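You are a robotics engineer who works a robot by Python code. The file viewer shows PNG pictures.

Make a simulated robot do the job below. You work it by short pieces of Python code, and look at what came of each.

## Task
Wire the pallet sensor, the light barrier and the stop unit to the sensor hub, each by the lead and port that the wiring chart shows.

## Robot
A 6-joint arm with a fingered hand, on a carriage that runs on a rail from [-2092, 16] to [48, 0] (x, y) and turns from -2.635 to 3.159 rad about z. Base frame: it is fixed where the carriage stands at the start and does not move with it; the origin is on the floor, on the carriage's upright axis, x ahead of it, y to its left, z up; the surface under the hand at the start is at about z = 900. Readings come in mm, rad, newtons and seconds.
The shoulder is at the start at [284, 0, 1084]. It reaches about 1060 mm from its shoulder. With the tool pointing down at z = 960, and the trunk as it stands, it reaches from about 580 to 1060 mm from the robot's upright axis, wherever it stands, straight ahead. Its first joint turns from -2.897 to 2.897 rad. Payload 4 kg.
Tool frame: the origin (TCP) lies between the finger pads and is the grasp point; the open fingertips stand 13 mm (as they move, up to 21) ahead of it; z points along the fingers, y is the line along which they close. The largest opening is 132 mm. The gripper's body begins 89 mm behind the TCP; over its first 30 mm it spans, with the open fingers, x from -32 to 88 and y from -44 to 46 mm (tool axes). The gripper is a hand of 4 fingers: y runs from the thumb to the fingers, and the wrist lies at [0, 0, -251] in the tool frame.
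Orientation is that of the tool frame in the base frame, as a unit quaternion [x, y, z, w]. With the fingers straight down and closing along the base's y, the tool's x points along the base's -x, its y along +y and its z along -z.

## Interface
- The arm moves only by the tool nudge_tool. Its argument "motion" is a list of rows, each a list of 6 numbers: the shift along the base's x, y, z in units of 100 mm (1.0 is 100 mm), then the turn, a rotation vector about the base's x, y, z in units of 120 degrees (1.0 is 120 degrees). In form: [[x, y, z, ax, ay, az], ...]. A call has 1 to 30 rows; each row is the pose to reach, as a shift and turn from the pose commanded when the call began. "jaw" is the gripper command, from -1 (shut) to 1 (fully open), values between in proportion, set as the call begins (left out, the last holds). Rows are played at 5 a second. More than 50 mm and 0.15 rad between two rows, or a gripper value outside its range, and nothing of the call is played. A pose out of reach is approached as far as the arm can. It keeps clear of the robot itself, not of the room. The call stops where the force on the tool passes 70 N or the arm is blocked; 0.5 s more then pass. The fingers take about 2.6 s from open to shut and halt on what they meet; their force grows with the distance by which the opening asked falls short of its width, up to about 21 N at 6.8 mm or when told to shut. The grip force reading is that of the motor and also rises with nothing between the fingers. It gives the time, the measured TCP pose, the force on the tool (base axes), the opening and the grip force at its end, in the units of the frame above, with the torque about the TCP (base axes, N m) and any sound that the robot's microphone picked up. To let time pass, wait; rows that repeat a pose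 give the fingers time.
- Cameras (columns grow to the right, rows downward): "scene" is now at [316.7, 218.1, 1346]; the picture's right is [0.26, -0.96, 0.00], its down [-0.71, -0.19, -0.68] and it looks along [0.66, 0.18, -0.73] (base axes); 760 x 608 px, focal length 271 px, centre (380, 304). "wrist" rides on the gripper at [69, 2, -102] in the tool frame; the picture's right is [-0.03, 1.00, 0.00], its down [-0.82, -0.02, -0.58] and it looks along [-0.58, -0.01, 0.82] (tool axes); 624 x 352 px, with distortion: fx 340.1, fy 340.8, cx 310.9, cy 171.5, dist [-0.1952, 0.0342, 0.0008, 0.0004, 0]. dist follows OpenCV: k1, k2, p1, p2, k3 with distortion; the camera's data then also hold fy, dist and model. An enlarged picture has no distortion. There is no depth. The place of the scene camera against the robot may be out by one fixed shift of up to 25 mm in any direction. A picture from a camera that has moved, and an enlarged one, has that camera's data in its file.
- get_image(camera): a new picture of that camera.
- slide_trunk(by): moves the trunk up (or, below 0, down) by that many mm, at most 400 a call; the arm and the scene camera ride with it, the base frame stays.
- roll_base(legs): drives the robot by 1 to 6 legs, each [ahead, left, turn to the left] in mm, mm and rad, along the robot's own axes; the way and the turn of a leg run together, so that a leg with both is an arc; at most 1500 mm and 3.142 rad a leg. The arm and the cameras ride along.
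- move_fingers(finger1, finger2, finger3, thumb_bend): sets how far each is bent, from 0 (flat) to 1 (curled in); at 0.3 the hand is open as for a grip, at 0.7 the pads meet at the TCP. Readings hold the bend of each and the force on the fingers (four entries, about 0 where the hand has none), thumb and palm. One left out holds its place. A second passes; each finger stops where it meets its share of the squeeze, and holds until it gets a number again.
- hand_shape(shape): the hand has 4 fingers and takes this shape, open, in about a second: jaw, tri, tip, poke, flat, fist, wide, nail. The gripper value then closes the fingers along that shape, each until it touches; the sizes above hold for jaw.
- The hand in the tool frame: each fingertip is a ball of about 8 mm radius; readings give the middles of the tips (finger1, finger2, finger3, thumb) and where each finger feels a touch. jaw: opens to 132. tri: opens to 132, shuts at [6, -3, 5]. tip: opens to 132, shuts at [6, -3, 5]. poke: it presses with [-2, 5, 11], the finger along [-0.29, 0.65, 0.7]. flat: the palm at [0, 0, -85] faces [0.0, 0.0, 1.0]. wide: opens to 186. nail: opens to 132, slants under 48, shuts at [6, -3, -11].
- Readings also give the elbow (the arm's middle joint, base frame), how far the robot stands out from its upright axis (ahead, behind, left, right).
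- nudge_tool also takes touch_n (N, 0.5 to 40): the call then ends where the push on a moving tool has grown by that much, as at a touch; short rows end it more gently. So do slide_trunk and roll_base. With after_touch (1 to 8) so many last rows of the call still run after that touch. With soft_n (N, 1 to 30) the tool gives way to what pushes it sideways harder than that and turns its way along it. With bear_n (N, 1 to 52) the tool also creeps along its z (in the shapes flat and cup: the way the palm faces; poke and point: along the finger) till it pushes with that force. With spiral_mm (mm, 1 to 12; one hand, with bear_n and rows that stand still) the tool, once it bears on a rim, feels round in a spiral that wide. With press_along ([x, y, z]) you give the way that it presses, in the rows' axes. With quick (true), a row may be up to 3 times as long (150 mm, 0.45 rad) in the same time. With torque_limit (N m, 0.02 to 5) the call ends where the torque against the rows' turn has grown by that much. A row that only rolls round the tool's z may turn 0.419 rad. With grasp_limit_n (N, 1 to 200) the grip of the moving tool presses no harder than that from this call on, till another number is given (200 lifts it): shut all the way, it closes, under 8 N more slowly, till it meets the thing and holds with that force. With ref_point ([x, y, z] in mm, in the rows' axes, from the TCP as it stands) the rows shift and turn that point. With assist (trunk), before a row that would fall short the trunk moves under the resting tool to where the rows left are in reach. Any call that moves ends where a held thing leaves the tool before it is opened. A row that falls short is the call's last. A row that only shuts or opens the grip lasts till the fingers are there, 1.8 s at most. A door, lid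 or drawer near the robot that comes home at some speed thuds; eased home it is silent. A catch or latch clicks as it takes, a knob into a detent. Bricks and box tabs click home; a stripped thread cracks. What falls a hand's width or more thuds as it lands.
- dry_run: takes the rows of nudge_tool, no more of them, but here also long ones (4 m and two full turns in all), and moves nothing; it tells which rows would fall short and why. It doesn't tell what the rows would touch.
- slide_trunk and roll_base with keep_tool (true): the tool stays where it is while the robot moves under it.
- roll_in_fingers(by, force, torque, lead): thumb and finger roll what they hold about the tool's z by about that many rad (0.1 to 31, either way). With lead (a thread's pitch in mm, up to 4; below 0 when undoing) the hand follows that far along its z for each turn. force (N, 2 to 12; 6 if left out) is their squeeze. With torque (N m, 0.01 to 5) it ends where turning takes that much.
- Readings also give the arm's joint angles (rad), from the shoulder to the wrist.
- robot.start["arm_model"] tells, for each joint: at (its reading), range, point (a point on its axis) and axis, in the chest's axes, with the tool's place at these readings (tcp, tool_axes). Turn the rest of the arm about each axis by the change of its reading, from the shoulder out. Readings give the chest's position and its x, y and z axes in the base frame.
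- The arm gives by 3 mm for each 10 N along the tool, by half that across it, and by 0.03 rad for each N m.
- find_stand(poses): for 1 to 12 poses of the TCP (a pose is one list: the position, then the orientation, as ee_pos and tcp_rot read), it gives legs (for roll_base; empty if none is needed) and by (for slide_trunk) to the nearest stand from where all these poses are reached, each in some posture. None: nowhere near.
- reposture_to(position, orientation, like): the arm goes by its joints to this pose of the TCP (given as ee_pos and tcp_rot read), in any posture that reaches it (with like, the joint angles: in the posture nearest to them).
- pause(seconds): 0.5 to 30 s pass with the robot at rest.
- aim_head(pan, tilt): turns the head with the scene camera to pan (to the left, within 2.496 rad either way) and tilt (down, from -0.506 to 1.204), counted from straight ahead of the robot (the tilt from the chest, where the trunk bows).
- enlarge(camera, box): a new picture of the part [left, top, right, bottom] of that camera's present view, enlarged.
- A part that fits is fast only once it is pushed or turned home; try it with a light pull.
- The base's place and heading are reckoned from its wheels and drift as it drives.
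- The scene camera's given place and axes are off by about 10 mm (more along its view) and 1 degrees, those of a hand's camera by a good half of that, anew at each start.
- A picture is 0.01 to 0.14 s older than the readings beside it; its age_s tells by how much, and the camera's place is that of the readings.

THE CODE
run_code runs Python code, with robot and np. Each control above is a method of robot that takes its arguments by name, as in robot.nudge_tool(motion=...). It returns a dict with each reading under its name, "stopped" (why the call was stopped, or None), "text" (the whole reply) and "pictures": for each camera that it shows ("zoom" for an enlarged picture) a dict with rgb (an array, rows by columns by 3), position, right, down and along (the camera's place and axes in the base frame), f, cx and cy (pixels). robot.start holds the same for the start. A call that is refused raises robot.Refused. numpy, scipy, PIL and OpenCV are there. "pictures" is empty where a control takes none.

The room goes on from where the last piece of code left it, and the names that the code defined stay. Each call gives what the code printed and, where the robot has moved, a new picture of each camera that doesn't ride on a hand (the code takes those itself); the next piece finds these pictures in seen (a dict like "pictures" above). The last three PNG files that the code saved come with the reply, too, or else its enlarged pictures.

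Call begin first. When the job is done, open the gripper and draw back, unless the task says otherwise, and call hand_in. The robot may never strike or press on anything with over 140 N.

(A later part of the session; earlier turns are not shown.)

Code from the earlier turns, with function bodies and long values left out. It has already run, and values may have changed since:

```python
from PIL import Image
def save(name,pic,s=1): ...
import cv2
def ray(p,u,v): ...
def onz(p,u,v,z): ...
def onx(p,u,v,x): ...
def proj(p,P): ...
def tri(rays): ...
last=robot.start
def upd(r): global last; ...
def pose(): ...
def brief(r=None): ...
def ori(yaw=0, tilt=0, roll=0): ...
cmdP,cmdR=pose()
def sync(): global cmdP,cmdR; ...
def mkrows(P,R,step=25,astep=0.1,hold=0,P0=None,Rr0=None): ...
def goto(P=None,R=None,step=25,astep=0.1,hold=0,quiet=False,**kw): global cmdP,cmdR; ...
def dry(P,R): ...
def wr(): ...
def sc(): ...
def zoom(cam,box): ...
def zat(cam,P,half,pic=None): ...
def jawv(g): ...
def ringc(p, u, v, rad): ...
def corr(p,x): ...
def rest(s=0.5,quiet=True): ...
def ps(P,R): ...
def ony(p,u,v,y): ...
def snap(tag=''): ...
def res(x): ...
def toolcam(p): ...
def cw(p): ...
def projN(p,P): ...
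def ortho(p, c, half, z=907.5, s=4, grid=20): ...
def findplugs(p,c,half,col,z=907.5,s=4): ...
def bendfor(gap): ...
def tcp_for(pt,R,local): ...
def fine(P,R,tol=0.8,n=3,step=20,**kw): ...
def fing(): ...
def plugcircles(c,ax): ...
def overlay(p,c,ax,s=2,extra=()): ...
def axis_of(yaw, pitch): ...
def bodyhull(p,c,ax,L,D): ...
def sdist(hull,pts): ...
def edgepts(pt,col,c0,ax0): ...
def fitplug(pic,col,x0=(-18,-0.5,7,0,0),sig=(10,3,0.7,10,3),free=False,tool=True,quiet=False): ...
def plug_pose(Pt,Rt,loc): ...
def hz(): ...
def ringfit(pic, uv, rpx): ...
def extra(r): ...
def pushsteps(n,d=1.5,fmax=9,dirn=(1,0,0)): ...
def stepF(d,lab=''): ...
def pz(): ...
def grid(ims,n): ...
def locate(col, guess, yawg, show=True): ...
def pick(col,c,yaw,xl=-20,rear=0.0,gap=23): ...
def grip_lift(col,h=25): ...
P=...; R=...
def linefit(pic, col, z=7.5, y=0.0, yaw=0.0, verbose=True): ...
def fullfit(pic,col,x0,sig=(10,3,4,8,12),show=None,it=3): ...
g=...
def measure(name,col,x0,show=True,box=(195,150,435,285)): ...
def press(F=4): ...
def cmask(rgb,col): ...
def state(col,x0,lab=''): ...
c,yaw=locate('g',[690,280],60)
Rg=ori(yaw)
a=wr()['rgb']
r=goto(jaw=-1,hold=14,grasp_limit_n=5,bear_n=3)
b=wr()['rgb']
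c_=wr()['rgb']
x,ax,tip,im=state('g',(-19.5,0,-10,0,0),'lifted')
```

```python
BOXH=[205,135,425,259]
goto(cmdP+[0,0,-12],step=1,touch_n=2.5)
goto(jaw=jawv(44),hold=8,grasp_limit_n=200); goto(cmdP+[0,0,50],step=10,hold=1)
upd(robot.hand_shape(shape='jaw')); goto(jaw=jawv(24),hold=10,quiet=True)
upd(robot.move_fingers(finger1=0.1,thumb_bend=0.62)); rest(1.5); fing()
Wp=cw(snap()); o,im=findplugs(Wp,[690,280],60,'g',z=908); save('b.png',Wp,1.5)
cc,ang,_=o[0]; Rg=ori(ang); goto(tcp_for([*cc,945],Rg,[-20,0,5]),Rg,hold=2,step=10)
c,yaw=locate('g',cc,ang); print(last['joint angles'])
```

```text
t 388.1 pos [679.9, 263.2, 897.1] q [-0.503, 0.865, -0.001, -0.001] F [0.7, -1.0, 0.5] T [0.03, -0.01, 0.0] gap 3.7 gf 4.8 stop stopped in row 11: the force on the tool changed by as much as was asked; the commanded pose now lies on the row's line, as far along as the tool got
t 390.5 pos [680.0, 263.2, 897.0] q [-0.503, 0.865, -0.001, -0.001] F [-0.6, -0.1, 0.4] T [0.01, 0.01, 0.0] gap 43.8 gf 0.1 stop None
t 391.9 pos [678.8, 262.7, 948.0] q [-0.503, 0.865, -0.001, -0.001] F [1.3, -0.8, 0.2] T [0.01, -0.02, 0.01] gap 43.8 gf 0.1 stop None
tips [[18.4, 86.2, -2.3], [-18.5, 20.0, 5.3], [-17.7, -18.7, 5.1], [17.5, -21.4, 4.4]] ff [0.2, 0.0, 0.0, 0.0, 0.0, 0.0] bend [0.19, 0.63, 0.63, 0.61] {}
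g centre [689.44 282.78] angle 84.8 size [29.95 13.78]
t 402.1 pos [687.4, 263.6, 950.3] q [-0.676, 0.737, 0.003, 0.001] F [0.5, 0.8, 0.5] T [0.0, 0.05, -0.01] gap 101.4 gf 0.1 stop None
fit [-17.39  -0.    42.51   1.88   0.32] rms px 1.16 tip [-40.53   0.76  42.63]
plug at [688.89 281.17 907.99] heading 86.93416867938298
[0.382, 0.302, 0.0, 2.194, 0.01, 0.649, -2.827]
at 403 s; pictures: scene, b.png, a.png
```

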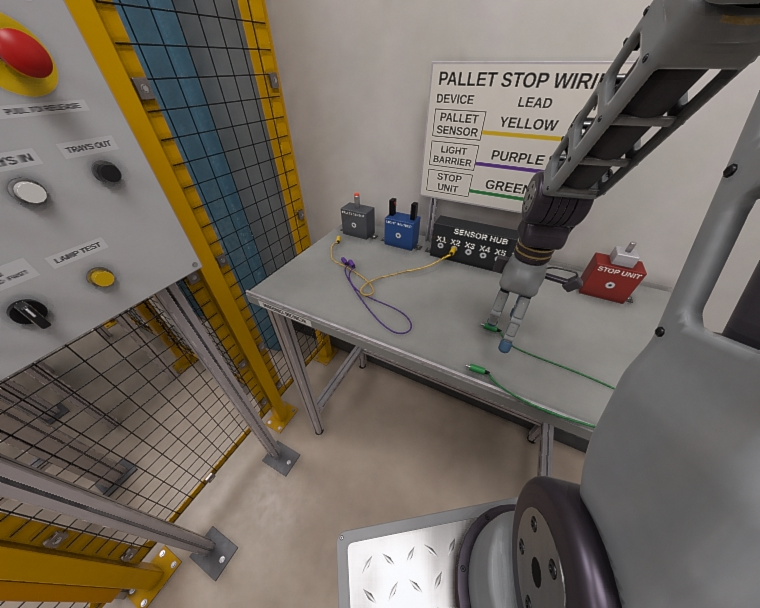

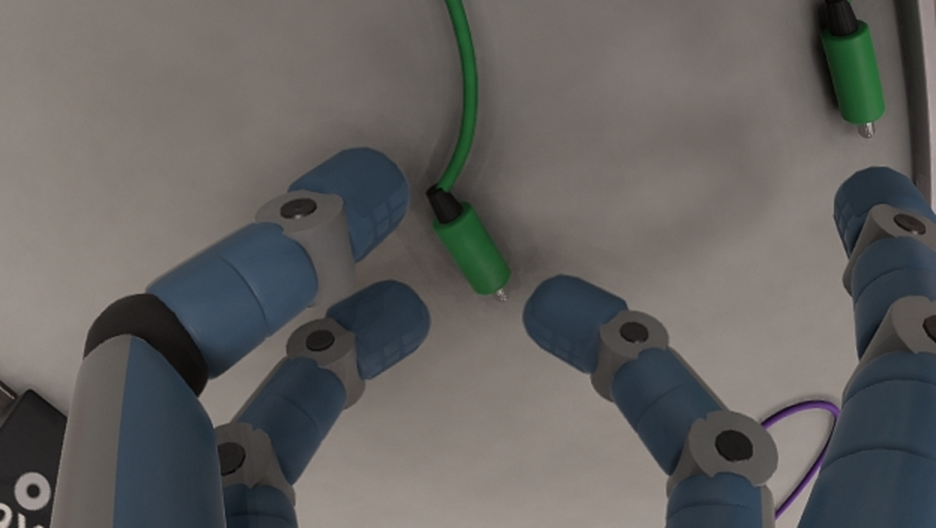

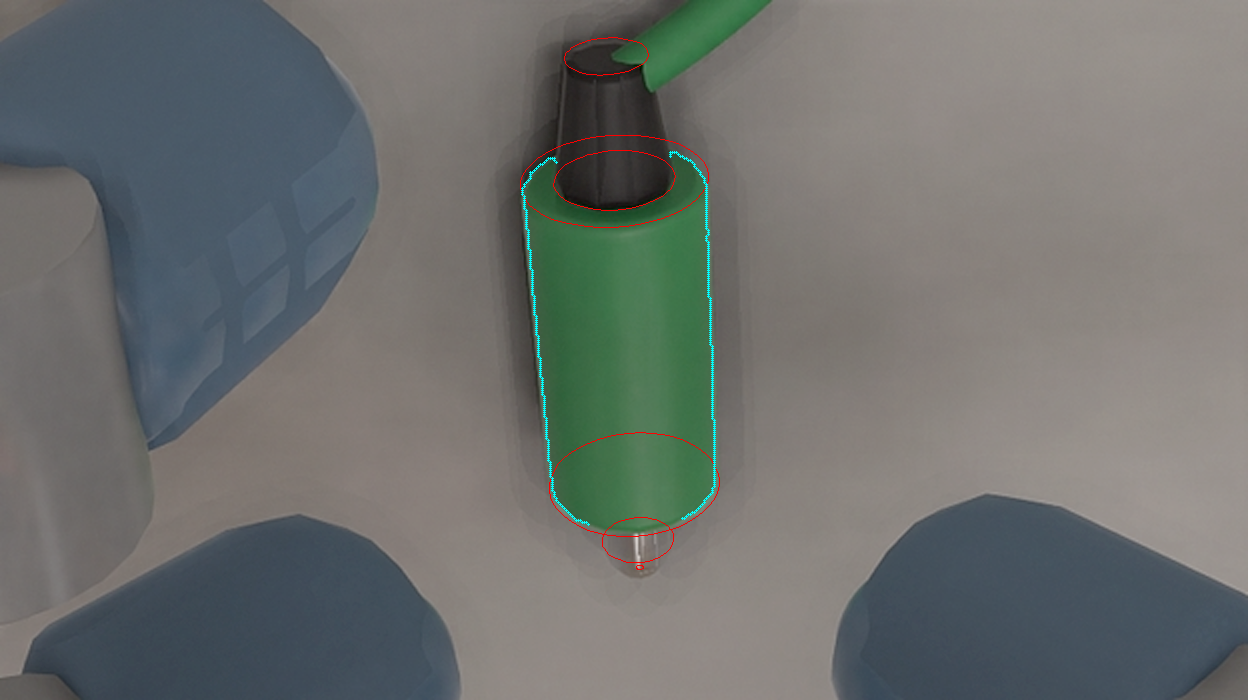

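```python
def pick(col,c,yaw,xl=-19.5,f1=0.1,th=0.64,gap=20,dz=0.0):
    Rg=ori(yaw)
    upd(robot.move_fingers(finger1=f1,thumb_bend=th,finger2=bendfor(gap),finger3=bendfor(gap)))
    fine(tcp_for([c[0],c[1],917],Rg,[xl,0,7]),Rg,step=10)
    rest(0.5); P,R=pose()
    x,ax,tip,im=fitplug(hz(),col,x0=(xl,0,P[2]-907.5,0,0),sig=(10,10,0.01,20,0.01),quiet=True)
    d=R.apply([x[0]-xl,x[1],0]); d[2]=0
    if np.linalg.norm(d)>0.8 and np.linalg.norm(d)<6: goto(cmdP+d,hold=2,quiet=True)
    r=goto(cmdP+[0,0,-15],step=1,touch_n=2.5)
    x,ax,tip,im=state(col,(xl,0,7,0,0),'down'); 
    if im is not None: save('a.png',im)
    return x
x=pick('g',c,yaw)
stepF([0,0,-0.8])
upd(robot.move_fingers(finger2=0.72,finger3=0.72)); rest(0.5); x,ax,tip,im=state('g',x,'closed')
goto(cmdP+[0,0,15],step=4,quiet=True); x,ax,tip,im=state('g',x,'lifted')
goto(cmdP+[15,0,15],ori(40,0,41),step=8,astep=0.1,quiet=True); x,ax,tip,im=state('g',x,'rolled')
for i in range(6):
    if x[2]>10.3: break
    rest(3); x,ax,tip,im=state('g',x,'wait')
save('a.png',im)
```

```text
t 406.7 pos [687.4, 262.0, 923.4] q [-0.689, 0.725, 0.003, 0.0] F [0.1, -0.7, -0.1] T [0.01, -0.02, -0.01] gap 98.4 gf 0.1 stop None
t 410.8 pos [688.6, 261.3, 915.3] q [-0.689, 0.725, 0.003, 0.0] F [0.5, -0.9, 2.8] T [-0.02, 0.01, 0.05] gap 97.9 gf 0.9 stop stopped in row 12: the force on the tool changed by as much as was asked; the commanded pose now lies on the row's line, as far along as the tool got
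down t 410.8 ff [0.1, 1.1, 0.2, 0.0] tips [[-18.0, 18.6, 5.9], [-17.8, -18.2, 5.8]] touch [None, [-16.2, 16.7, 14.1], None, [21.2, -20.2, 14.8]] full [-19.88   1.17   7.68  -0.2    0.09] n 60 med 0.22 tip [-43.03   1.09   7.72]
 [0, 0, -0.8] cmd [688.4 261.6 915.1] pos [688.4, 261.6, 915.1] F [-0.3  1.   1.4] T [-0.05, 0.0, 0.0] ff [0.0, 0.0] ['stopped in row 2: the held thing left the tool; the commanded pose is now the measured one']
closed t 413.3 ff [0.0, 5.4, 5.7, 0.1] tips [[-17.7, 13.4, 6.5], [-18.6, -12.1, 4.8]] touch [None, [-17.9, 7.7, 6.7], [-17.8, -5.9, 6.0], None] full [-19.81   0.8    7.91   0.    -0.11] n 43 med 0.31 tip [-42.96   0.8    7.87]
lifted t 414.5 ff [0.0, 5.4, 5.4, 0.1] tips [[-17.7, 13.4, 6.5], [-18.6, -12.1, 4.8]] touch [None, [-18.3, 7.1, 5.2], [-18.0, -6.4, 5.5], None] full [-20.05   0.81   8.27   0.03  -0.58] n 43 med 0.27 tip [-43.19   0.82   8.03]
rolled t 417.1 ff [0.0, 5.2, 5.2, 0.0] tips [[-17.7, 13.4, 6.5], [-18.6, -12.1, 4.8]] touch [None, [-17.7, 7.7, 5.6], [-18.0, -6.0, 6.2], None] full [-19.44   0.82   7.96   0.54   0.06] n 41 med 0.24 tip [-42.59   1.04   7.98]
wait t 420.1 ff [0.0, 5.2, 5.2, 0.0] tips [[-17.7, 13.4, 6.5], [-18.6, -12.1, 4.8]] touch [None, [-17.7, 7.6, 5.8], [-17.8, -5.7, 5.3], None] full [-19.57   0.82   8.06   0.51  -0.11] n 42 med 0.25 tip [-42.72   1.03   8.01]
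wait t 423.1 ff [0.1, 5.2, 5.3, 0.1] tips [[-17.7, 13.4, 6.5], [-18.6, -12.1, 4.8]] touch [None, [-18.4, 7.3, 5.7], [-17.6, -6.1, 6.6], None] full [-19.49   0.81   7.98   0.47  -0.01] n 41 med 0.25 tip [-42.63   1.     7.98]
wait t 426.1 ff [0.0, 5.2, 5.3, 0.0] tips [[-17.7, 13.4, 6.5], [-18.6, -12.1, 4.8]] touch [None, [-18.2, 7.3, 5.8], [-17.5, -5.5, 5.8], None] full [-19.39   0.8    7.87   0.52  -0.05] n 41 med 0.25 tip [-42.54   1.01   7.85]
wait t 429.1 ff [0.0, 5.2, 5.4, 0.0] tips [[-17.7, 13.4, 6.5], [-18.6, -12.1, 4.8]] touch [None, [-17.9, 7.1, 5.8], [-18.2, -6.0, 6.1], None] full [-19.47   0.81   7.95   0.54  -0.02] n 41 med 0.24 tip [-42.62   1.03   7.94]
wait t 432.1 ff [0.0, 5.2, 5.3, 0.1] tips [[-17.7, 13.4, 6.5], [-18.6, -12.1, 4.8]] touch [None, [-17.8, 7.0, 5.7], [-18.6, -5.8, 5.9], None] full [-19.56   0.81   8.05   0.48  -0.09] n 41 med 0.28 tip [-42.71   1.     8.01]
wait t 435.1 ff [0.0, 5.2, 5.4, 0.0] tips [[-17.7, 13.4, 6.5], [-18.6, -12.1, 4.8]] touch [None, [-18.0, 6.7, 5.8], [-18.1, -6.1, 6.0], None] full [-19.42   0.8    7.91   0.47  -0.03] n 42 med 0.25 tip [-42.57   0.99   7.9 ]
at 435 s; pictures: scene, a.png
```

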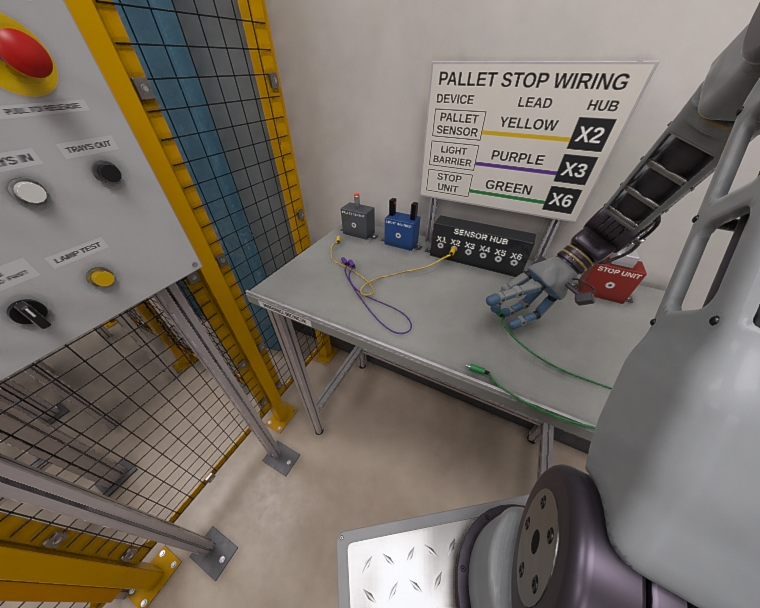

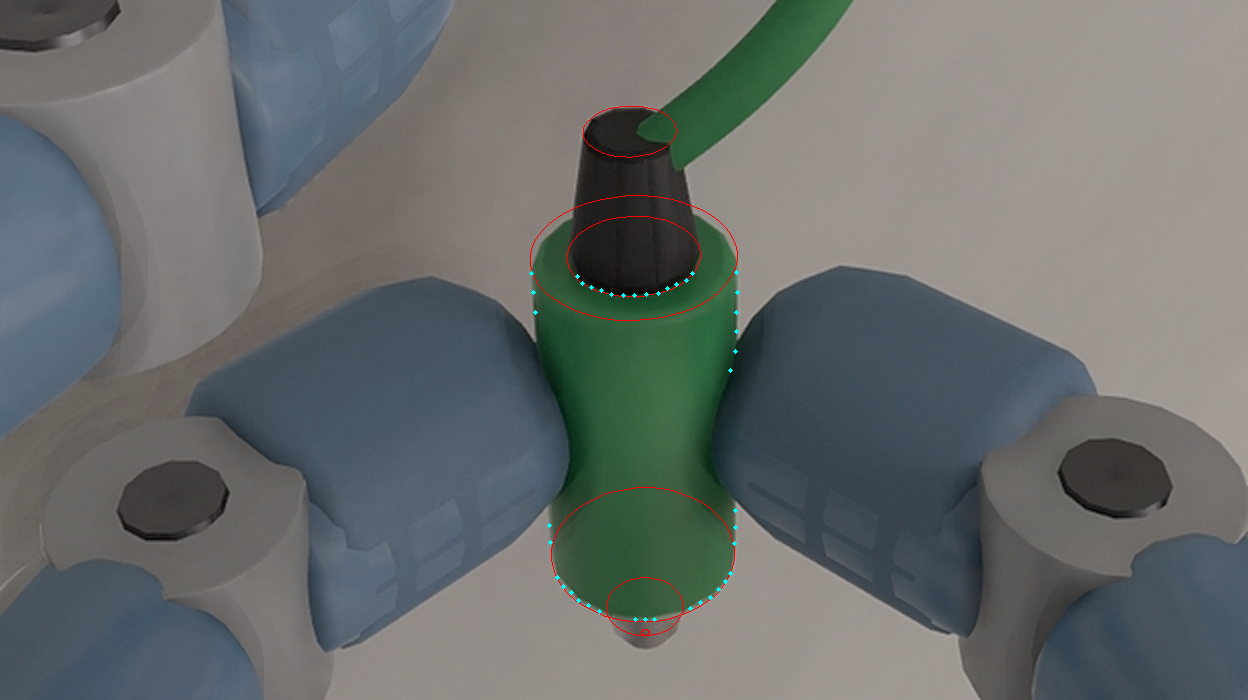

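```python
goto(cmdP+[0,0,-10],step=4,quiet=True)
goto(jaw=-1,hold=6,quiet=True); x,ax,tip,im=state('g',x,'shut')
for i in range(5):
    if x[2]>11.5: break
    rest(2); x,ax,tip,im=state('g',x,'wait')
save('a.png',im)
```

```text
shut t 441.6 ff [0.0, 0.7, 0.9, 0.0] tips [[-17.7, 14.3, 6.1], [-18.0, -12.9, 5.2]] touch [None, [-19.6, 8.3, 8.2], [-16.8, -6.5, 8.2], None] full [-18.73   0.72   9.73   9.52   0.86] n 40 med 0.22 tip [-41.56   4.54  10.08]
wait t 444.7 ff [0.1, 4.5, 5.0, 0.1] tips [[-18.0, 11.4, 5.0], [-17.5, -11.3, 6.2]] touch [None, [-19.2, 6.4, 7.8], [-17.9, -6.0, 7.9], None] full [-19.39   0.57  11.12   5.46  -1.14] n 36 med 0.3 tip [-42.43   2.77  10.66]
wait t 446.7 ff [0.1, 4.4, 4.9, 0.1] tips [[-18.0, 11.4, 5.0], [-17.5, -11.3, 6.2]] touch [None, [-18.2, 6.4, 8.2], [-17.9, -5.8, 8.0], None] full [-19.55   0.59  11.28   5.38  -1.22] n 37 med 0.46 tip [-42.6    2.76  10.79]
wait t 448.7 ff [0.0, 4.5, 4.9, 0.0] tips [[-18.0, 11.4, 5.0], [-17.5, -11.3, 6.2]] touch [None, [-19.4, 6.2, 7.4], [-18.0, -6.1, 9.0], None] full [-19.54   0.59  11.28   5.43  -1.18] n 37 med 0.24 tip [-42.59   2.78  10.81]
wait t 450.7 ff [0.0, 4.5, 4.9, 0.1] tips [[-18.0, 11.4, 5.0], [-17.5, -11.3, 6.2]] touch [None, [-19.4, 5.8, 7.7], [-18.6, -6.7, 7.5], None] full [-19.43   0.59  11.16   5.37  -1.14] n 37 med 0.27 tip [-42.47   2.76  10.7 ]
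wait t 452.7 ff [0.0, 4.6, 4.9, 0.0] tips [[-18.0, 11.4, 5.0], [-17.5, -11.3, 6.2]] touch [None, [-19.1, 6.5, 8.0], [-17.8, -5.4, 7.3], None] full [-19.6    0.59  11.36   5.42  -1.25] n 37 med 0.27 tip [-42.65   2.78  10.85]
at 453 s; pictures: scene, a.png
```

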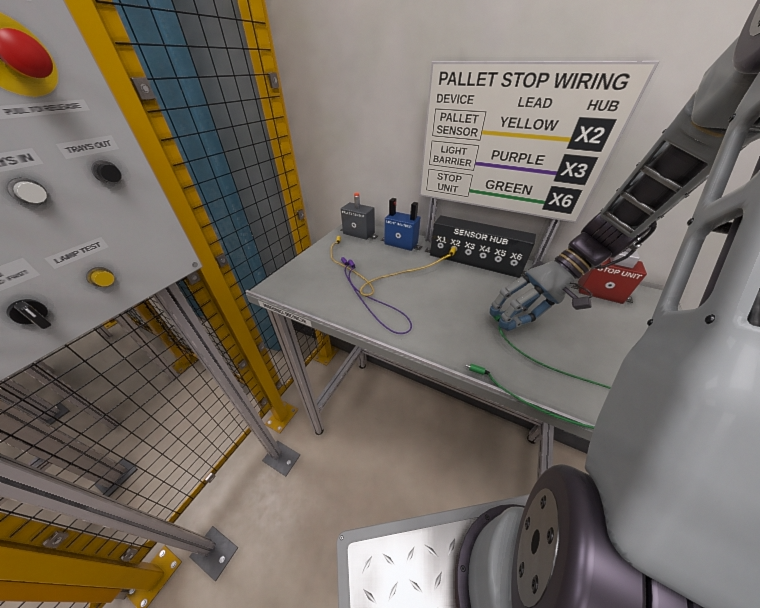

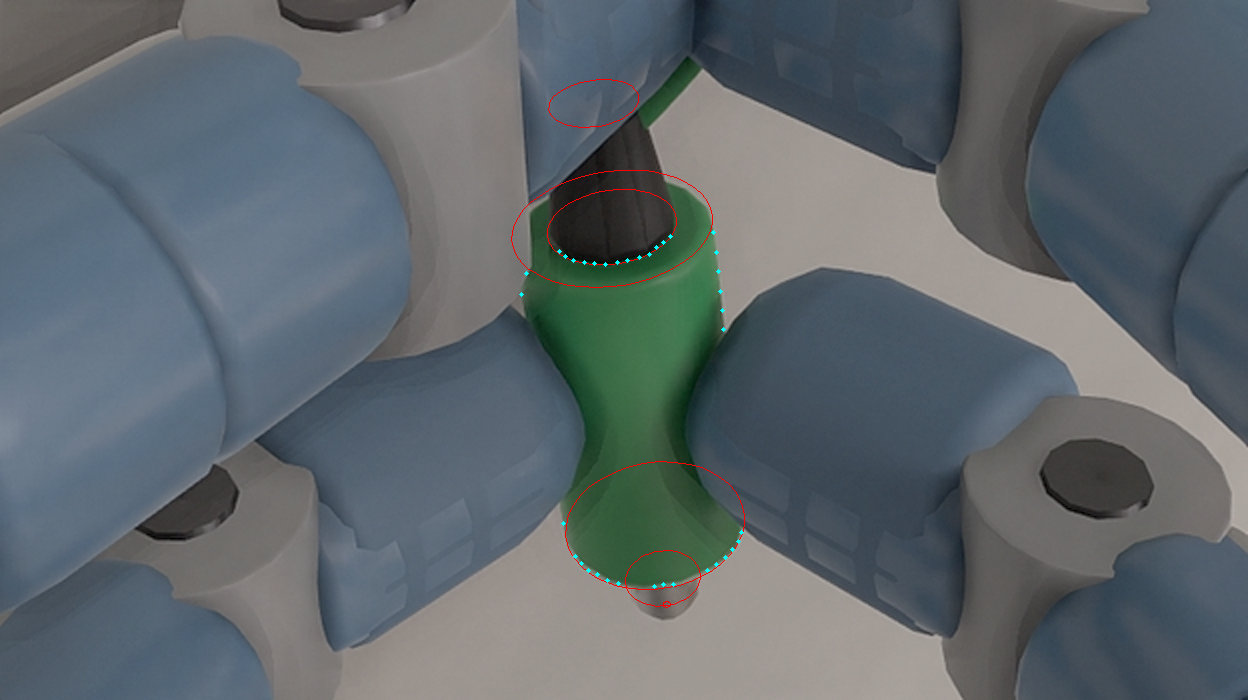

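```python
goto([cmdP[0],cmdP[1],930],ori(40,0,0),step=8,quiet=True)
goto(cmdP+[0,0,-16],step=1,touch_n=2.5)
goto(jaw=jawv(24),hold=6,quiet=True); goto(cmdP+[0,0,35],step=10,hold=1,quiet=True)
upd(robot.move_fingers(finger1=0.1,thumb_bend=0.64)); rest(2.5)
P,R=pose(); g=P+R.apply([-19,0,0]); c,yaw=locate('g',g,45)
x=pick('g',c,yaw)
upd(robot.move_fingers(finger2=0.72,finger3=0.72)); rest(0.5); x,ax,tip,im=state('g',x,'closed')
goto(cmdP+[0,0,15],step=4,quiet=True)
goto(cmdP+[0,0,8],ori(yaw,0,41),step=8,astep=0.1,quiet=True); x,ax,tip,im=state('g',x,'rolled')
upd(robot.move_fingers(finger1=0.68))
for i in range(4):
    rest(1); print(last['fingertips'][0],end=' '); x,ax,tip,im=state('g',x,'f1 in')
save('a.png',im)
```

```text
t 457.9 pos [703.8, 261.3, 919.1] q [-0.34, 0.94, 0.001, 0.003] F [0.3, -0.1, 0.9] T [0.02, 0.04, 0.0] gap 0.1 gf 4.9 stop stopped in row 14: the force on the tool changed by as much as was asked; the commanded pose now lies on the row's line, as far along as the tool got
Traceback (most recent call last):
  File "code53", line 5, in <module>
    P,R=pose(); g=P+R.apply([-19,0,0]); c,yaw=locate('g',g,45)
                                              ~~~~~~^^^^^^^^^^
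  File "code32", line 12, in locate
    x,ax,tip,im=fitplug(Z,col,x0=(*gl,yl,pl),sig=(10,10,0.01,20,0.01))
                ~~~~~~~^^^^^^^^^^^^^^^^^^^^^^^^^^^^^^^^^^^^^^^^^^^^^^^
  File "code23", line 17, in fitplug
    pts=edgepts(pt,col,x[:3],axis_of(x[3],x[4]))
  File "code23", line 5, in edgepts
    c=max(cv2.findContours(k,cv2.RETR_EXTERNAL,cv2.CHAIN_APPROX_NONE)[0],key=len)[:,0]
      ~~~^^^^^^^^^^^^^^^^^^^^^^^^^^^^^^^^^^^^^^^^^^^^^^^^^^^^^^^^^^^^^^^^^^^^^^^^
ValueError: max() iterable argument is empty
at 465 s; pictures: scene, 547_zoom.png
```

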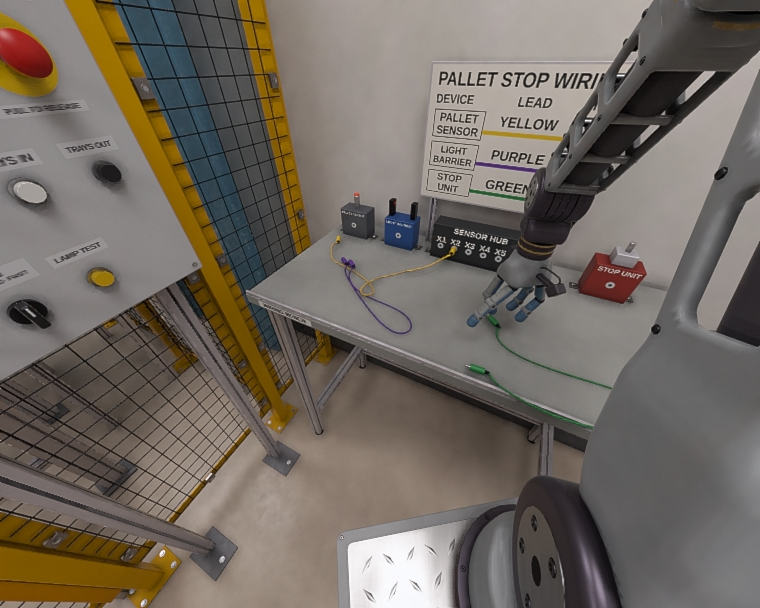

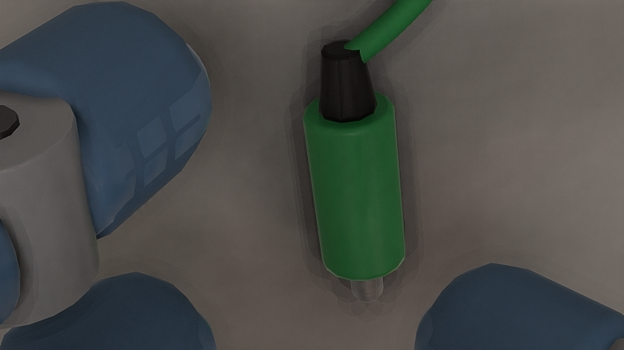

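```python
import io,contextlib
_locate=locate
def locate(col,guess,yawg,show=True):
    rest(0.5); W=cw(wr())
    with contextlib.redirect_stdout(io.StringIO()): o,im=findplugs(W,guess,45,col,z=908)
    cc,ang,sz=min(o,key=lambda a:np.linalg.norm(a[0]-np.array(guess[:2])))
    ang=yawg+((ang-yawg+90)%180-90); cc=cc-2.5*np.array([np.cos(np.radians(ang)),np.sin(np.radians(ang))])
    return _locate(col,cc,ang,show)
c,yaw=locate('g',g,45)
x=pick('g',c,yaw)
upd(robot.move_fingers(finger2=0.72,finger3=0.72)); rest(0.5); x,ax,tip,im=state('g',x,'closed')
goto(cmdP+[0,0,15],step=4,quiet=True)
goto(cmdP+[0,0,8],ori(yaw,0,41),step=8,astep=0.1,quiet=True); x,ax,tip,im=state('g',x,'rolled')
upd(robot.move_fingers(finger1=0.68))
for i in range(4):
    rest(1); print(last['fingertips'][0],end=' '); x,ax,tip,im=state('g',x,'f1 in')
save('a.png',im)
```

```text
fit [-19.06   7.97  44.6    5.61   0.26] rms px 0.95 tip [-42.1   10.23  44.7 ]
plug at [712.79 278.67 907.99] heading 45.380430683888775
t 470.7 pos [700.0, 264.3, 923.4] q [-0.386, 0.923, 0.0, -0.003] F [-0.3, -0.5, 0.0] T [-0.02, 0.04, 0.03] gap 97.7 gf 0.0 stop None
t 474.5 pos [699.1, 265.4, 916.3] q [-0.386, 0.923, 0.0, -0.002] F [0.0, -0.7, 1.7] T [0.02, -0.03, 0.03] gap 97.7 gf 1.2 stop stopped in row 10: the force on the tool changed by as much as was asked; the commanded pose now lies on the row's line, as far along as the tool got
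down t 474.5 ff [0.0, 1.1, 1.1, 0.0] tips [[-17.7, 18.2, 5.6], [-17.1, -18.3, 6.7]] touch [None, [-20.0, 16.4, 15.3], [-19.8, -16.5, 14.5], None] full [-19.31  -0.4    7.39  -0.03  -0.26] n 60 med 0.24 tip [-42.46  -0.41   7.29]
closed t 475.9 ff [0.0, 2.7, 2.8, 0.0] tips [[-18.5, 13.2, 5.4], [-18.2, -13.3, 4.8]] touch [None, [-18.9, 6.2, 6.0], [-19.4, -7.0, 6.9], None] full [-19.63   0.21   7.41   0.96  -0.48] n 45 med 0.24 tip [-42.77   0.6    7.22]
rolled t 479.1 ff [0.1, 2.3, 2.4, 0.1] tips [[-18.5, 13.2, 5.4], [-18.2, -13.3, 4.8]] touch [None, [-19.1, 6.1, 5.8], [-18.2, -7.1, 6.7], None] full [-19.45   0.15   7.83   1.31  -0.74] n 45 med 0.25 tip [-42.59   0.67   7.53]
[18.0, 47.8, 9.6] f1 in t 481.3 ff [0.0, 2.3, 2.3, 0.0] tips [[-18.5, 13.2, 5.4], [-18.2, -13.3, 4.8]] touch [None, [-18.9, 5.8, 6.0], [-18.3, -7.1, 7.6], None] full [-19.48   0.14   7.85   1.32  -0.94] n 45 med 0.24 tip [-42.62   0.67   7.46]
[18.0, 47.8, 9.6] f1 in t 482.3 ff [0.1, 2.3, 2.4, 0.0] tips [[-18.5, 13.2, 5.4], [-18.2, -13.3, 4.8]] touch [None, [-19.5, 5.9, 6.0], [-18.6, -6.7, 7.3], None] full [-19.47   0.14   7.84   1.35  -0.87] n 45 med 0.26 tip [-42.61   0.69   7.48]
[18.0, 47.8, 9.6] f1 in t 483.3 ff [0.1, 2.3, 2.3, 0.0] tips [[-18.5, 13.2, 5.4], [-18.2, -13.3, 4.8]] touch [None, [-17.9, 6.6, 6.0], [-18.2, -7.0, 7.8], None] full [-19.56   0.14   7.92   1.34  -1.02] n 45 med 0.27 tip [-42.7    0.68   7.51]
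[18.0, 47.8, 9.6] f1 in t 484.3 ff [0.0, 2.4, 2.4, 0.0] tips [[-18.5, 13.2, 5.4], [-18.2, -13.3, 4.8]] touch [None, [-19.4, 6.4, 5.6], [-17.8, -6.7, 7.1], None] full [-19.5    0.14   7.86   1.3   -0.95] n 45 med 0.25 tip [-42.64   0.66   7.47]
at 484 s; pictures: scene, a.png
```

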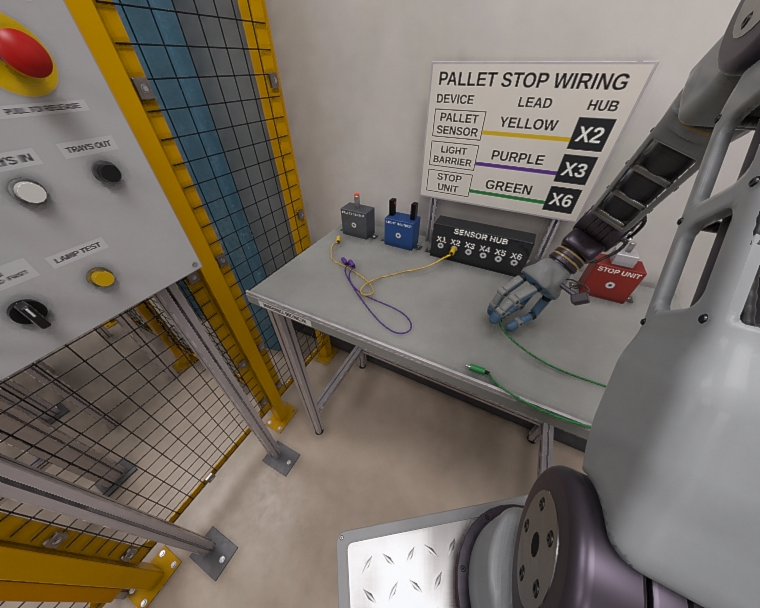

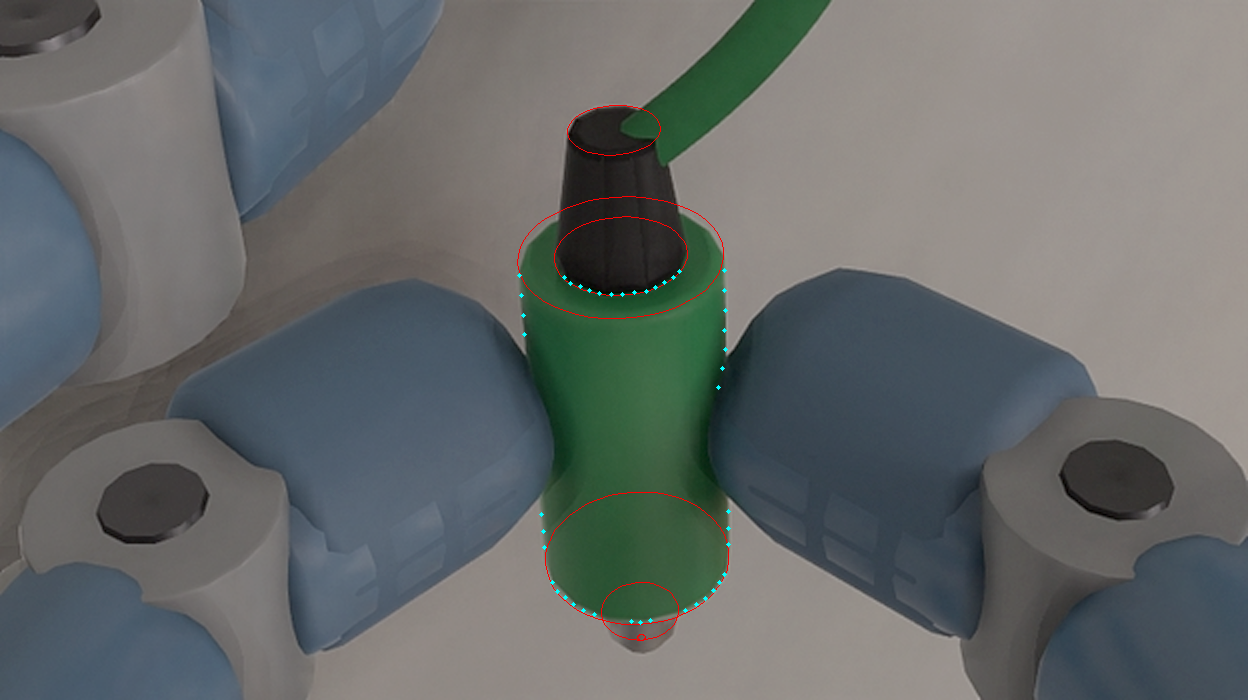

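```python
upd(robot.move_fingers(finger2=0.72,finger3=0.72)); x,ax,tip,im=state('g',x,'tight')
for i in range(2):
    upd(robot.move_fingers(finger1=0.68,thumb_bend=0.68)); print(last['fingertips'][0],last['fingertips'][3],end=' '); x,ax,tip,im=state('g',x,'f1 in')
im1=im
goto(jaw=-1,hold=1,quiet=True); x,ax,tip,im=state('g',x,'shut')
for i in range(4):
    rest(2); x,ax,tip,im=state('g',x,'wait')
save('a.png',np.vstack([im1,im]),0.7)
```

```text
tight t 485.2 ff [0.0, 4.6, 5.0, 0.0] tips [[-18.2, 12.1, 6.1], [-17.7, -13.9, 5.8]] touch [None, [-19.5, 6.1, 6.6], [-18.8, -7.0, 7.1], None] full [-19.54  -0.09   8.55   1.5   -1.02] n 41 med 0.26 tip [-42.68   0.51   8.14]
[17.4, 12.5, 5.5] [19.0, -11.2, 5.2] f1 in t 487.0 ff [0.1, 4.3, 4.7, 0.0] tips [[-18.2, 12.1, 6.1], [-17.7, -13.9, 5.8]] touch [None, [-18.7, 5.9, 7.1], [-17.6, -6.1, 7.3], None] full [-19.69  -0.08   9.3    1.93  -1.7 ] n 40 med 0.27 tip [-42.82   0.7    8.61]
[17.4, 12.5, 5.5] [19.0, -11.2, 5.2] f1 in t 487.9 ff [0.1, 4.3, 4.8, 0.0] tips [[-18.2, 12.1, 6.1], [-17.7, -13.9, 5.8]] touch [None, [-18.2, 5.7, 8.2], [-17.1, -7.8, 6.8], None] full [-19.6   -0.07   9.22   1.82  -1.6 ] n 40 med 0.32 tip [-42.72   0.67   8.58]
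shut t 489.0 ff [0.1, 13.5, 14.1, 0.1] tips [[-17.5, 9.8, 5.5], [-18.6, -11.4, 5.0]] touch [None, [-18.2, 5.9, 7.7], [-17.2, -6.9, 5.9], None] full [-19.8   -0.09   9.87   1.82  -1.67] n 38 med 0.26 tip [-42.92   0.64   9.2 ]
wait t 491.0 ff [0.0, 9.1, 8.9, 0.1] tips [[-18.1, 10.4, 6.2], [-17.8, -12.4, 6.1]] touch [None, [-19.2, 5.6, 8.0], [-18.4, -6.8, 8.1], None] full [-19.72   0.09  11.14   1.57  -1.57] n 37 med 0.27 tip [-42.85   0.73  10.51]
wait t 493.0 ff [0.1, 9.1, 8.7, 0.0] tips [[-18.1, 10.4, 6.2], [-17.8, -12.4, 6.1]] touch [None, [-18.4, 5.6, 8.7], [-17.4, -6.8, 8.1], None] full [-19.71   0.09  11.12   1.52  -1.56] n 37 med 0.28 tip [-42.84   0.71  10.49]
wait t 495.0 ff [0.0, 9.1, 8.7, 0.0] tips [[-18.1, 10.4, 6.2], [-17.8, -12.4, 6.1]] touch [None, [-19.3, 5.8, 8.5], [-18.0, -7.5, 7.8], None] full [-19.64   0.09  11.06   1.55  -1.54] n 37 med 0.27 tip [-42.77   0.72  10.44]
wait t 497.0 ff [0.0, 9.2, 8.9, 0.0] tips [[-18.1, 10.4, 6.2], [-17.8, -12.4, 6.1]] touch [None, [-18.9, 5.8, 8.2], [-18.4, -7.3, 7.5], None] full [-19.84   0.1   11.26   1.59  -1.69] n 37 med 0.28 tip [-42.97   0.75  10.58]
at 497 s; pictures: scene, a.png
```

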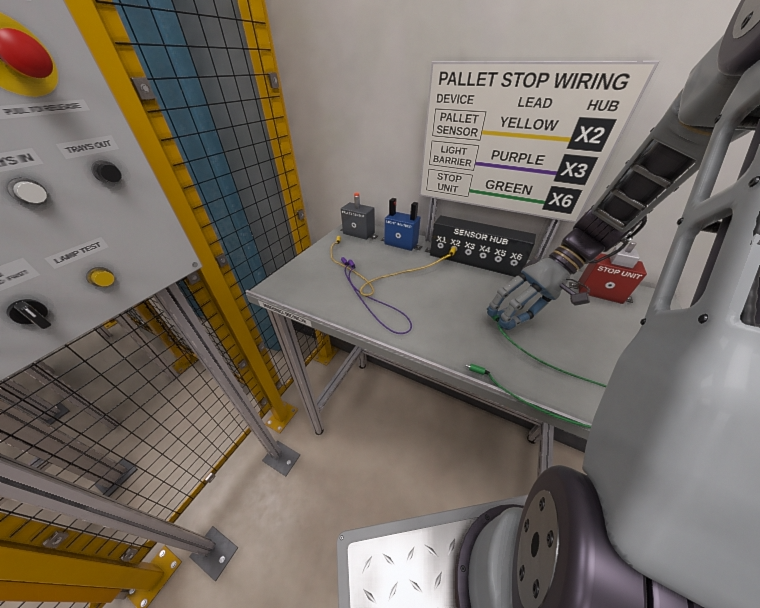

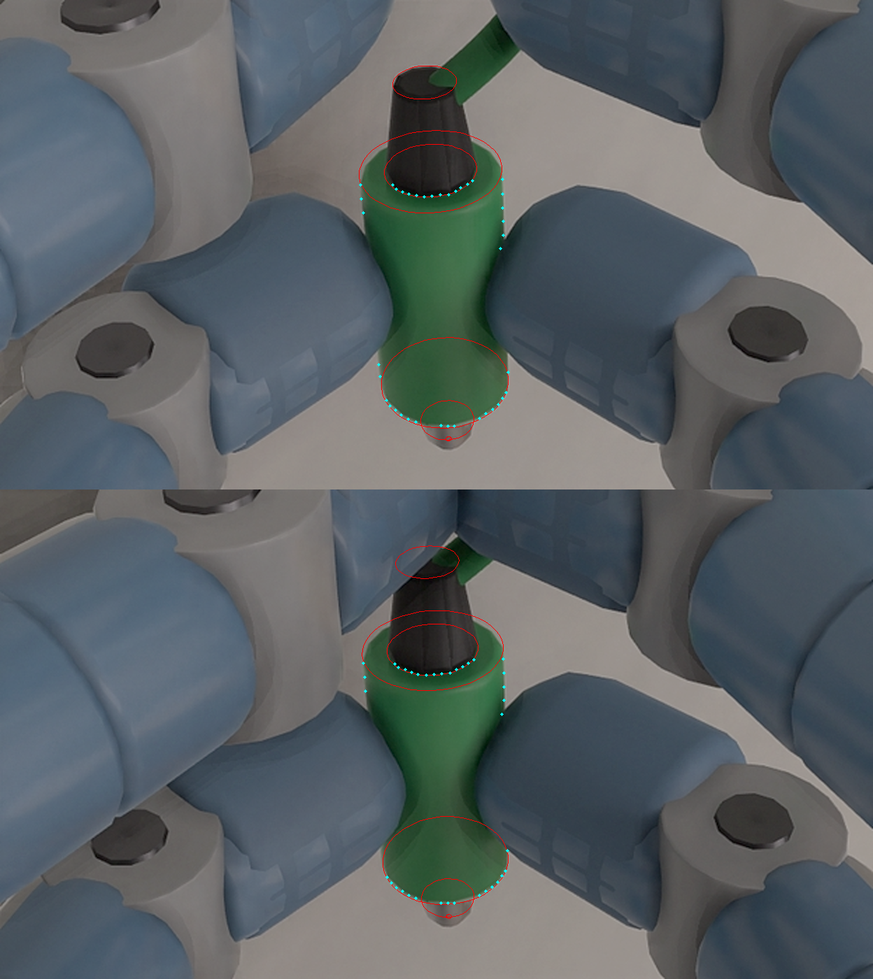

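```python
def putdown(yaw):
    goto([cmdP[0],cmdP[1],930],ori(yaw),step=8,quiet=True)
    goto(cmdP+[0,0,-18],step=1,touch_n=2.5)
    goto(jaw=jawv(24),hold=6,quiet=True); goto(cmdP+[0,0,35],step=10,hold=1,quiet=True)
putdown(yaw)
upd(robot.move_fingers(finger1=0.1,thumb_bend=0.62)); rest(2.5)
P,R=pose(); g=P+R.apply([-19,0,0]); c,yaw=locate('g',g,45)
x=pick('g',c,yaw,xl=-14.0,th=0.63)
upd(robot.move_fingers(finger2=0.72,finger3=0.72)); x,ax,tip,im=state('g',x,'closed')
if min(last['finger forces'][1:3])<3.5: upd(robot.move_fingers(finger2=0.72,finger3=0.72)); x,ax,tip,im=state('g',x,'closed2')
goto(cmdP+[0,0,8],step=4,quiet=True); ims=[]
for b in (0.68,0.71,0.73,0.75):
    upd(robot.move_fingers(thumb_bend=b)); print(b,last['fingertips'][3],end=' '); x,ax,tip,im=state('g',x,'thumb'); ims.append(zoom('wrist',(195,95,435,250))['rgb'])
    if last['finger forces'][3]>0.5: break
save('a.png',grid(ims,2))
```

```text
t 502.0 pos [699.7, 265.7, 919.4] q [-0.387, 0.922, 0.002, 0.001] F [-0.6, -0.2, 2.0] T [0.03, 0.03, -0.03] gap 0.0 gf 4.8 stop stopped in row 12: the force on the tool changed by as much as was asked; the commanded pose now lies on the row's line, as far along as the tool got
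fit [-19.15   3.02  46.67   2.07   0.2 ] rms px 0.71 tip [-42.28   3.86  46.75]
plug at [711.27 281.49 908.01] heading 47.60585158679652
t 514.7 pos [701.6, 270.9, 924.7] q [-0.403, 0.915, -0.003, -0.001] F [0.9, -0.4, -0.1] T [-0.02, -0.03, 0.02] gap 98.6 gf 0.0 stop None
t 518.1 pos [703.2, 271.0, 915.9] q [-0.403, 0.915, -0.003, 0.0] F [-0.5, 0.0, 4.0] T [0.1, 0.0, 0.01] gap 98.7 gf 2.2 stop stopped in row 12: the force on the tool changed by as much as was asked; the commanded pose now lies on the row's line, as far along as the tool got
down t 518.1 ff [0.1, 4.3, 0.1, 0.1] tips [[-18.1, 16.7, 5.5], [-18.4, -17.1, 5.6]] touch [None, [-19.4, 17.0, 15.0], None, None] full [-12.67  -0.01   7.59  -0.03   0.02] n 60 med 0.24 tip [-35.82  -0.03   7.6 ]
closed t 519.2 ff [0.1, 5.3, 5.9, 0.1] tips [[-18.5, 13.9, 6.8], [-18.2, -11.0, 6.0]] touch [None, [-18.5, 8.3, 6.3], [-17.7, -4.7, 7.1], None] full [-12.69   1.68   7.83   1.79  -0.07] n 43 med 0.28 tip [-35.83   2.4    7.8 ]
0.68 [17.8, -11.1, 5.2] thumb t 520.8 ff [0.1, 4.8, 4.8, 0.0] tips [[-18.5, 13.9, 6.8], [-17.1, -10.7, 4.5]] touch [None, [-19.3, 8.2, 6.2], [-17.7, -5.8, 6.1], None] full [-12.8    1.78   8.14   1.58  -0.72] n 45 med 0.25 tip [-35.94   2.42   7.85]
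0.71 [17.9, -5.6, 4.3] thumb t 521.7 ff [0.0, 4.8, 4.8, 0.0] tips [[-18.5, 13.9, 6.8], [-17.1, -10.7, 4.5]] touch [None, [-18.7, 7.9, 5.8], [-18.7, -5.2, 6.1], None] full [-12.66   1.77   7.99   1.5   -0.59] n 46 med 0.25 tip [-35.8    2.38   7.75]
0.73 [17.9, -3.2, 2.7] thumb t 522.6 ff [0.0, 4.9, 4.8, 0.0] tips [[-18.5, 13.9, 6.8], [-17.1, -10.7, 4.5]] touch [None, [-19.2, 8.6, 6.8], [-18.1, -4.7, 5.8], None] full [-12.56   1.76   7.88   1.48  -0.49] n 42 med 0.24 tip [-35.7    2.36   7.68]
0.75 [18.1, 0.6, 0.8] thumb t 523.5 ff [0.0, 4.8, 4.8, 0.0] tips [[-18.5, 13.9, 6.8], [-17.1, -10.7, 4.5]] touch [None, [-18.8, 8.2, 6.5], [-17.9, -5.4, 5.9], None] full [-12.69   1.78   8.04   1.57  -0.71] n 37 med 0.27 tip [-35.83   2.41   7.75]
at 524 s; pictures: scene, a.png
```

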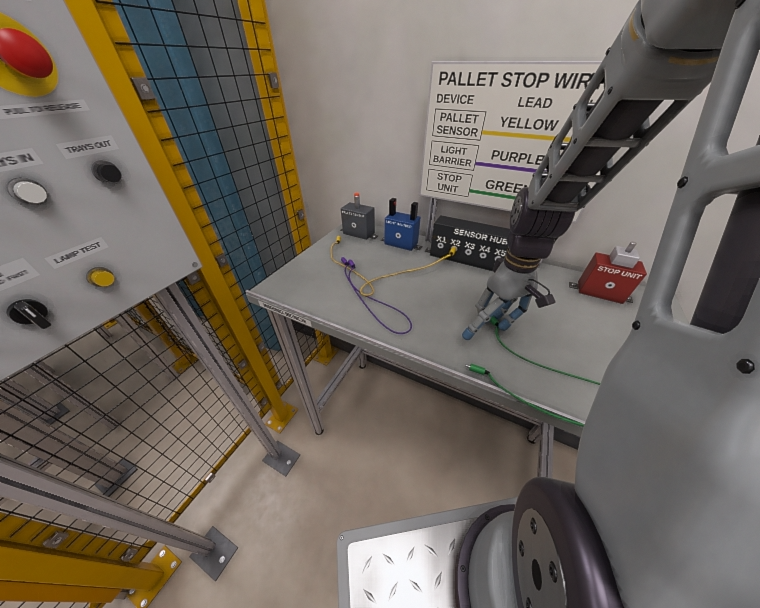

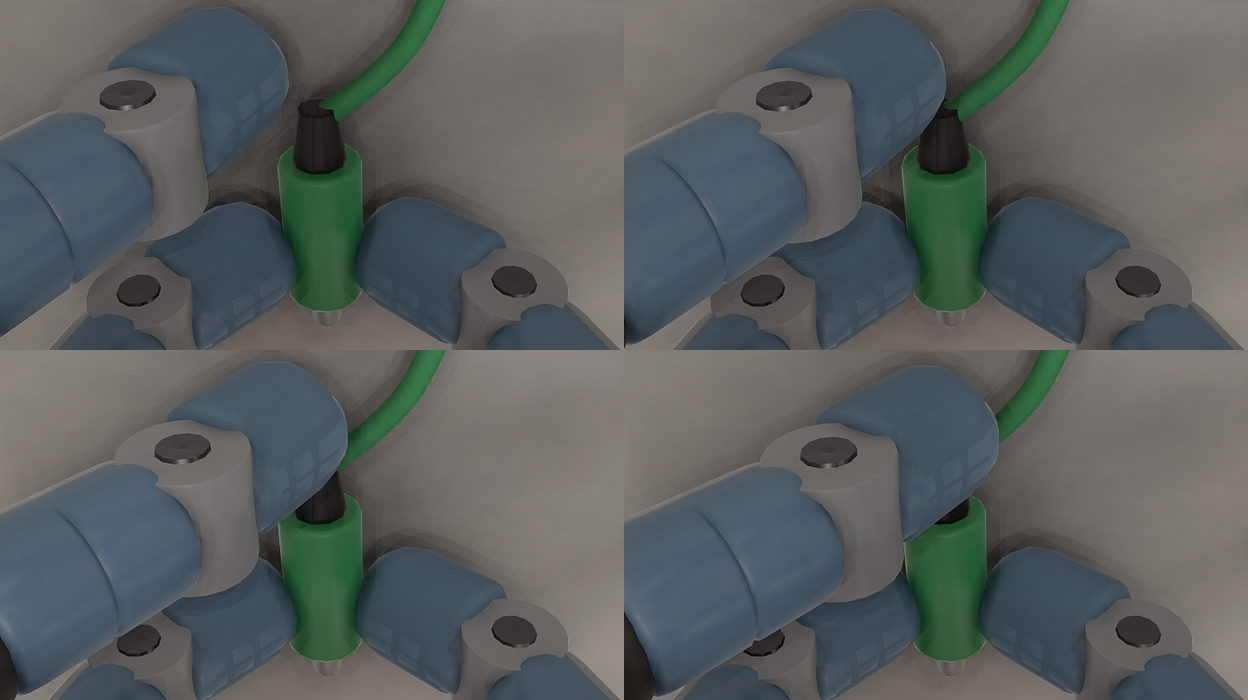

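```python
goto(cmdP+[0,0,-12],step=1,touch_n=2.5)
upd(robot.move_fingers(finger2=bendfor(24),finger3=bendfor(24),thumb_bend=0.6)); goto(cmdP+[0,0,50],step=10,hold=1,quiet=True)
import os,glob
fs=sorted(glob.glob('*_zoom.png')); print(len(fs),fs[:60])
if fs: print(Image.open(fs[-1]).info)
```

```text
t 525.8 pos [702.6, 271.4, 915.1] q [-0.403, 0.915, -0.003, 0.0] F [-1.1, -0.3, 1.2] T [-0.01, -0.01, 0.01] gap 78.6 gf 5.1 stop stopped in row 9: the force on the tool changed by as much as was asked; the commanded pose now lies on the row's line, as far along as the tool got
0 []
at 528 s; pictures: scene
```

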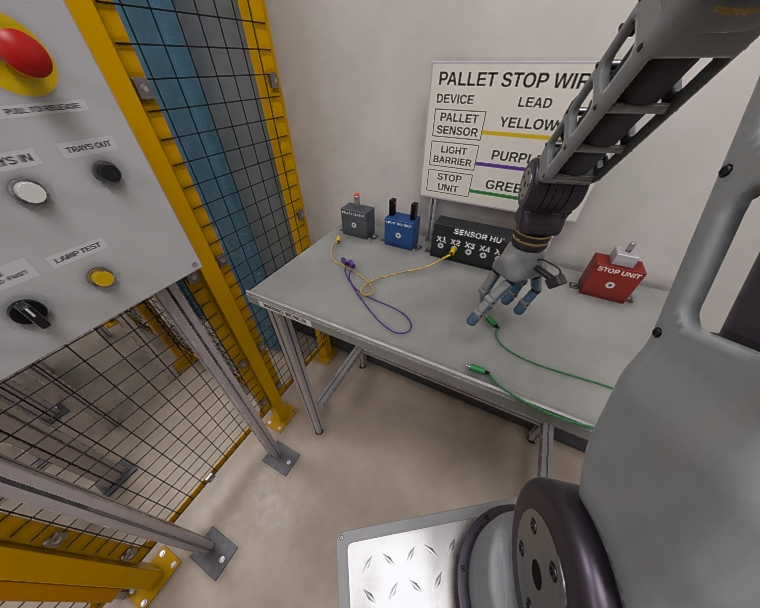

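```python
P,R=pose(); g=P+R.apply([-13,2,0]); c,yaw=locate('g',g,48,show=False)
goto([620,215,1000],ori(20),quiet=True,hold=1)
Wp=cw(snap()); im=ortho(Wp,[670,220],110,z=903,s=4)[0]; save('a.png',im)
```

```text
fit [-12.68   1.3   56.17   1.76  -0.15] rms px 1.28 tip [-35.82   2.01  56.11]
plug at [707.64 281.92 907.99] heading 49.30443713439189
at 531 s; pictures: scene, a.png
```

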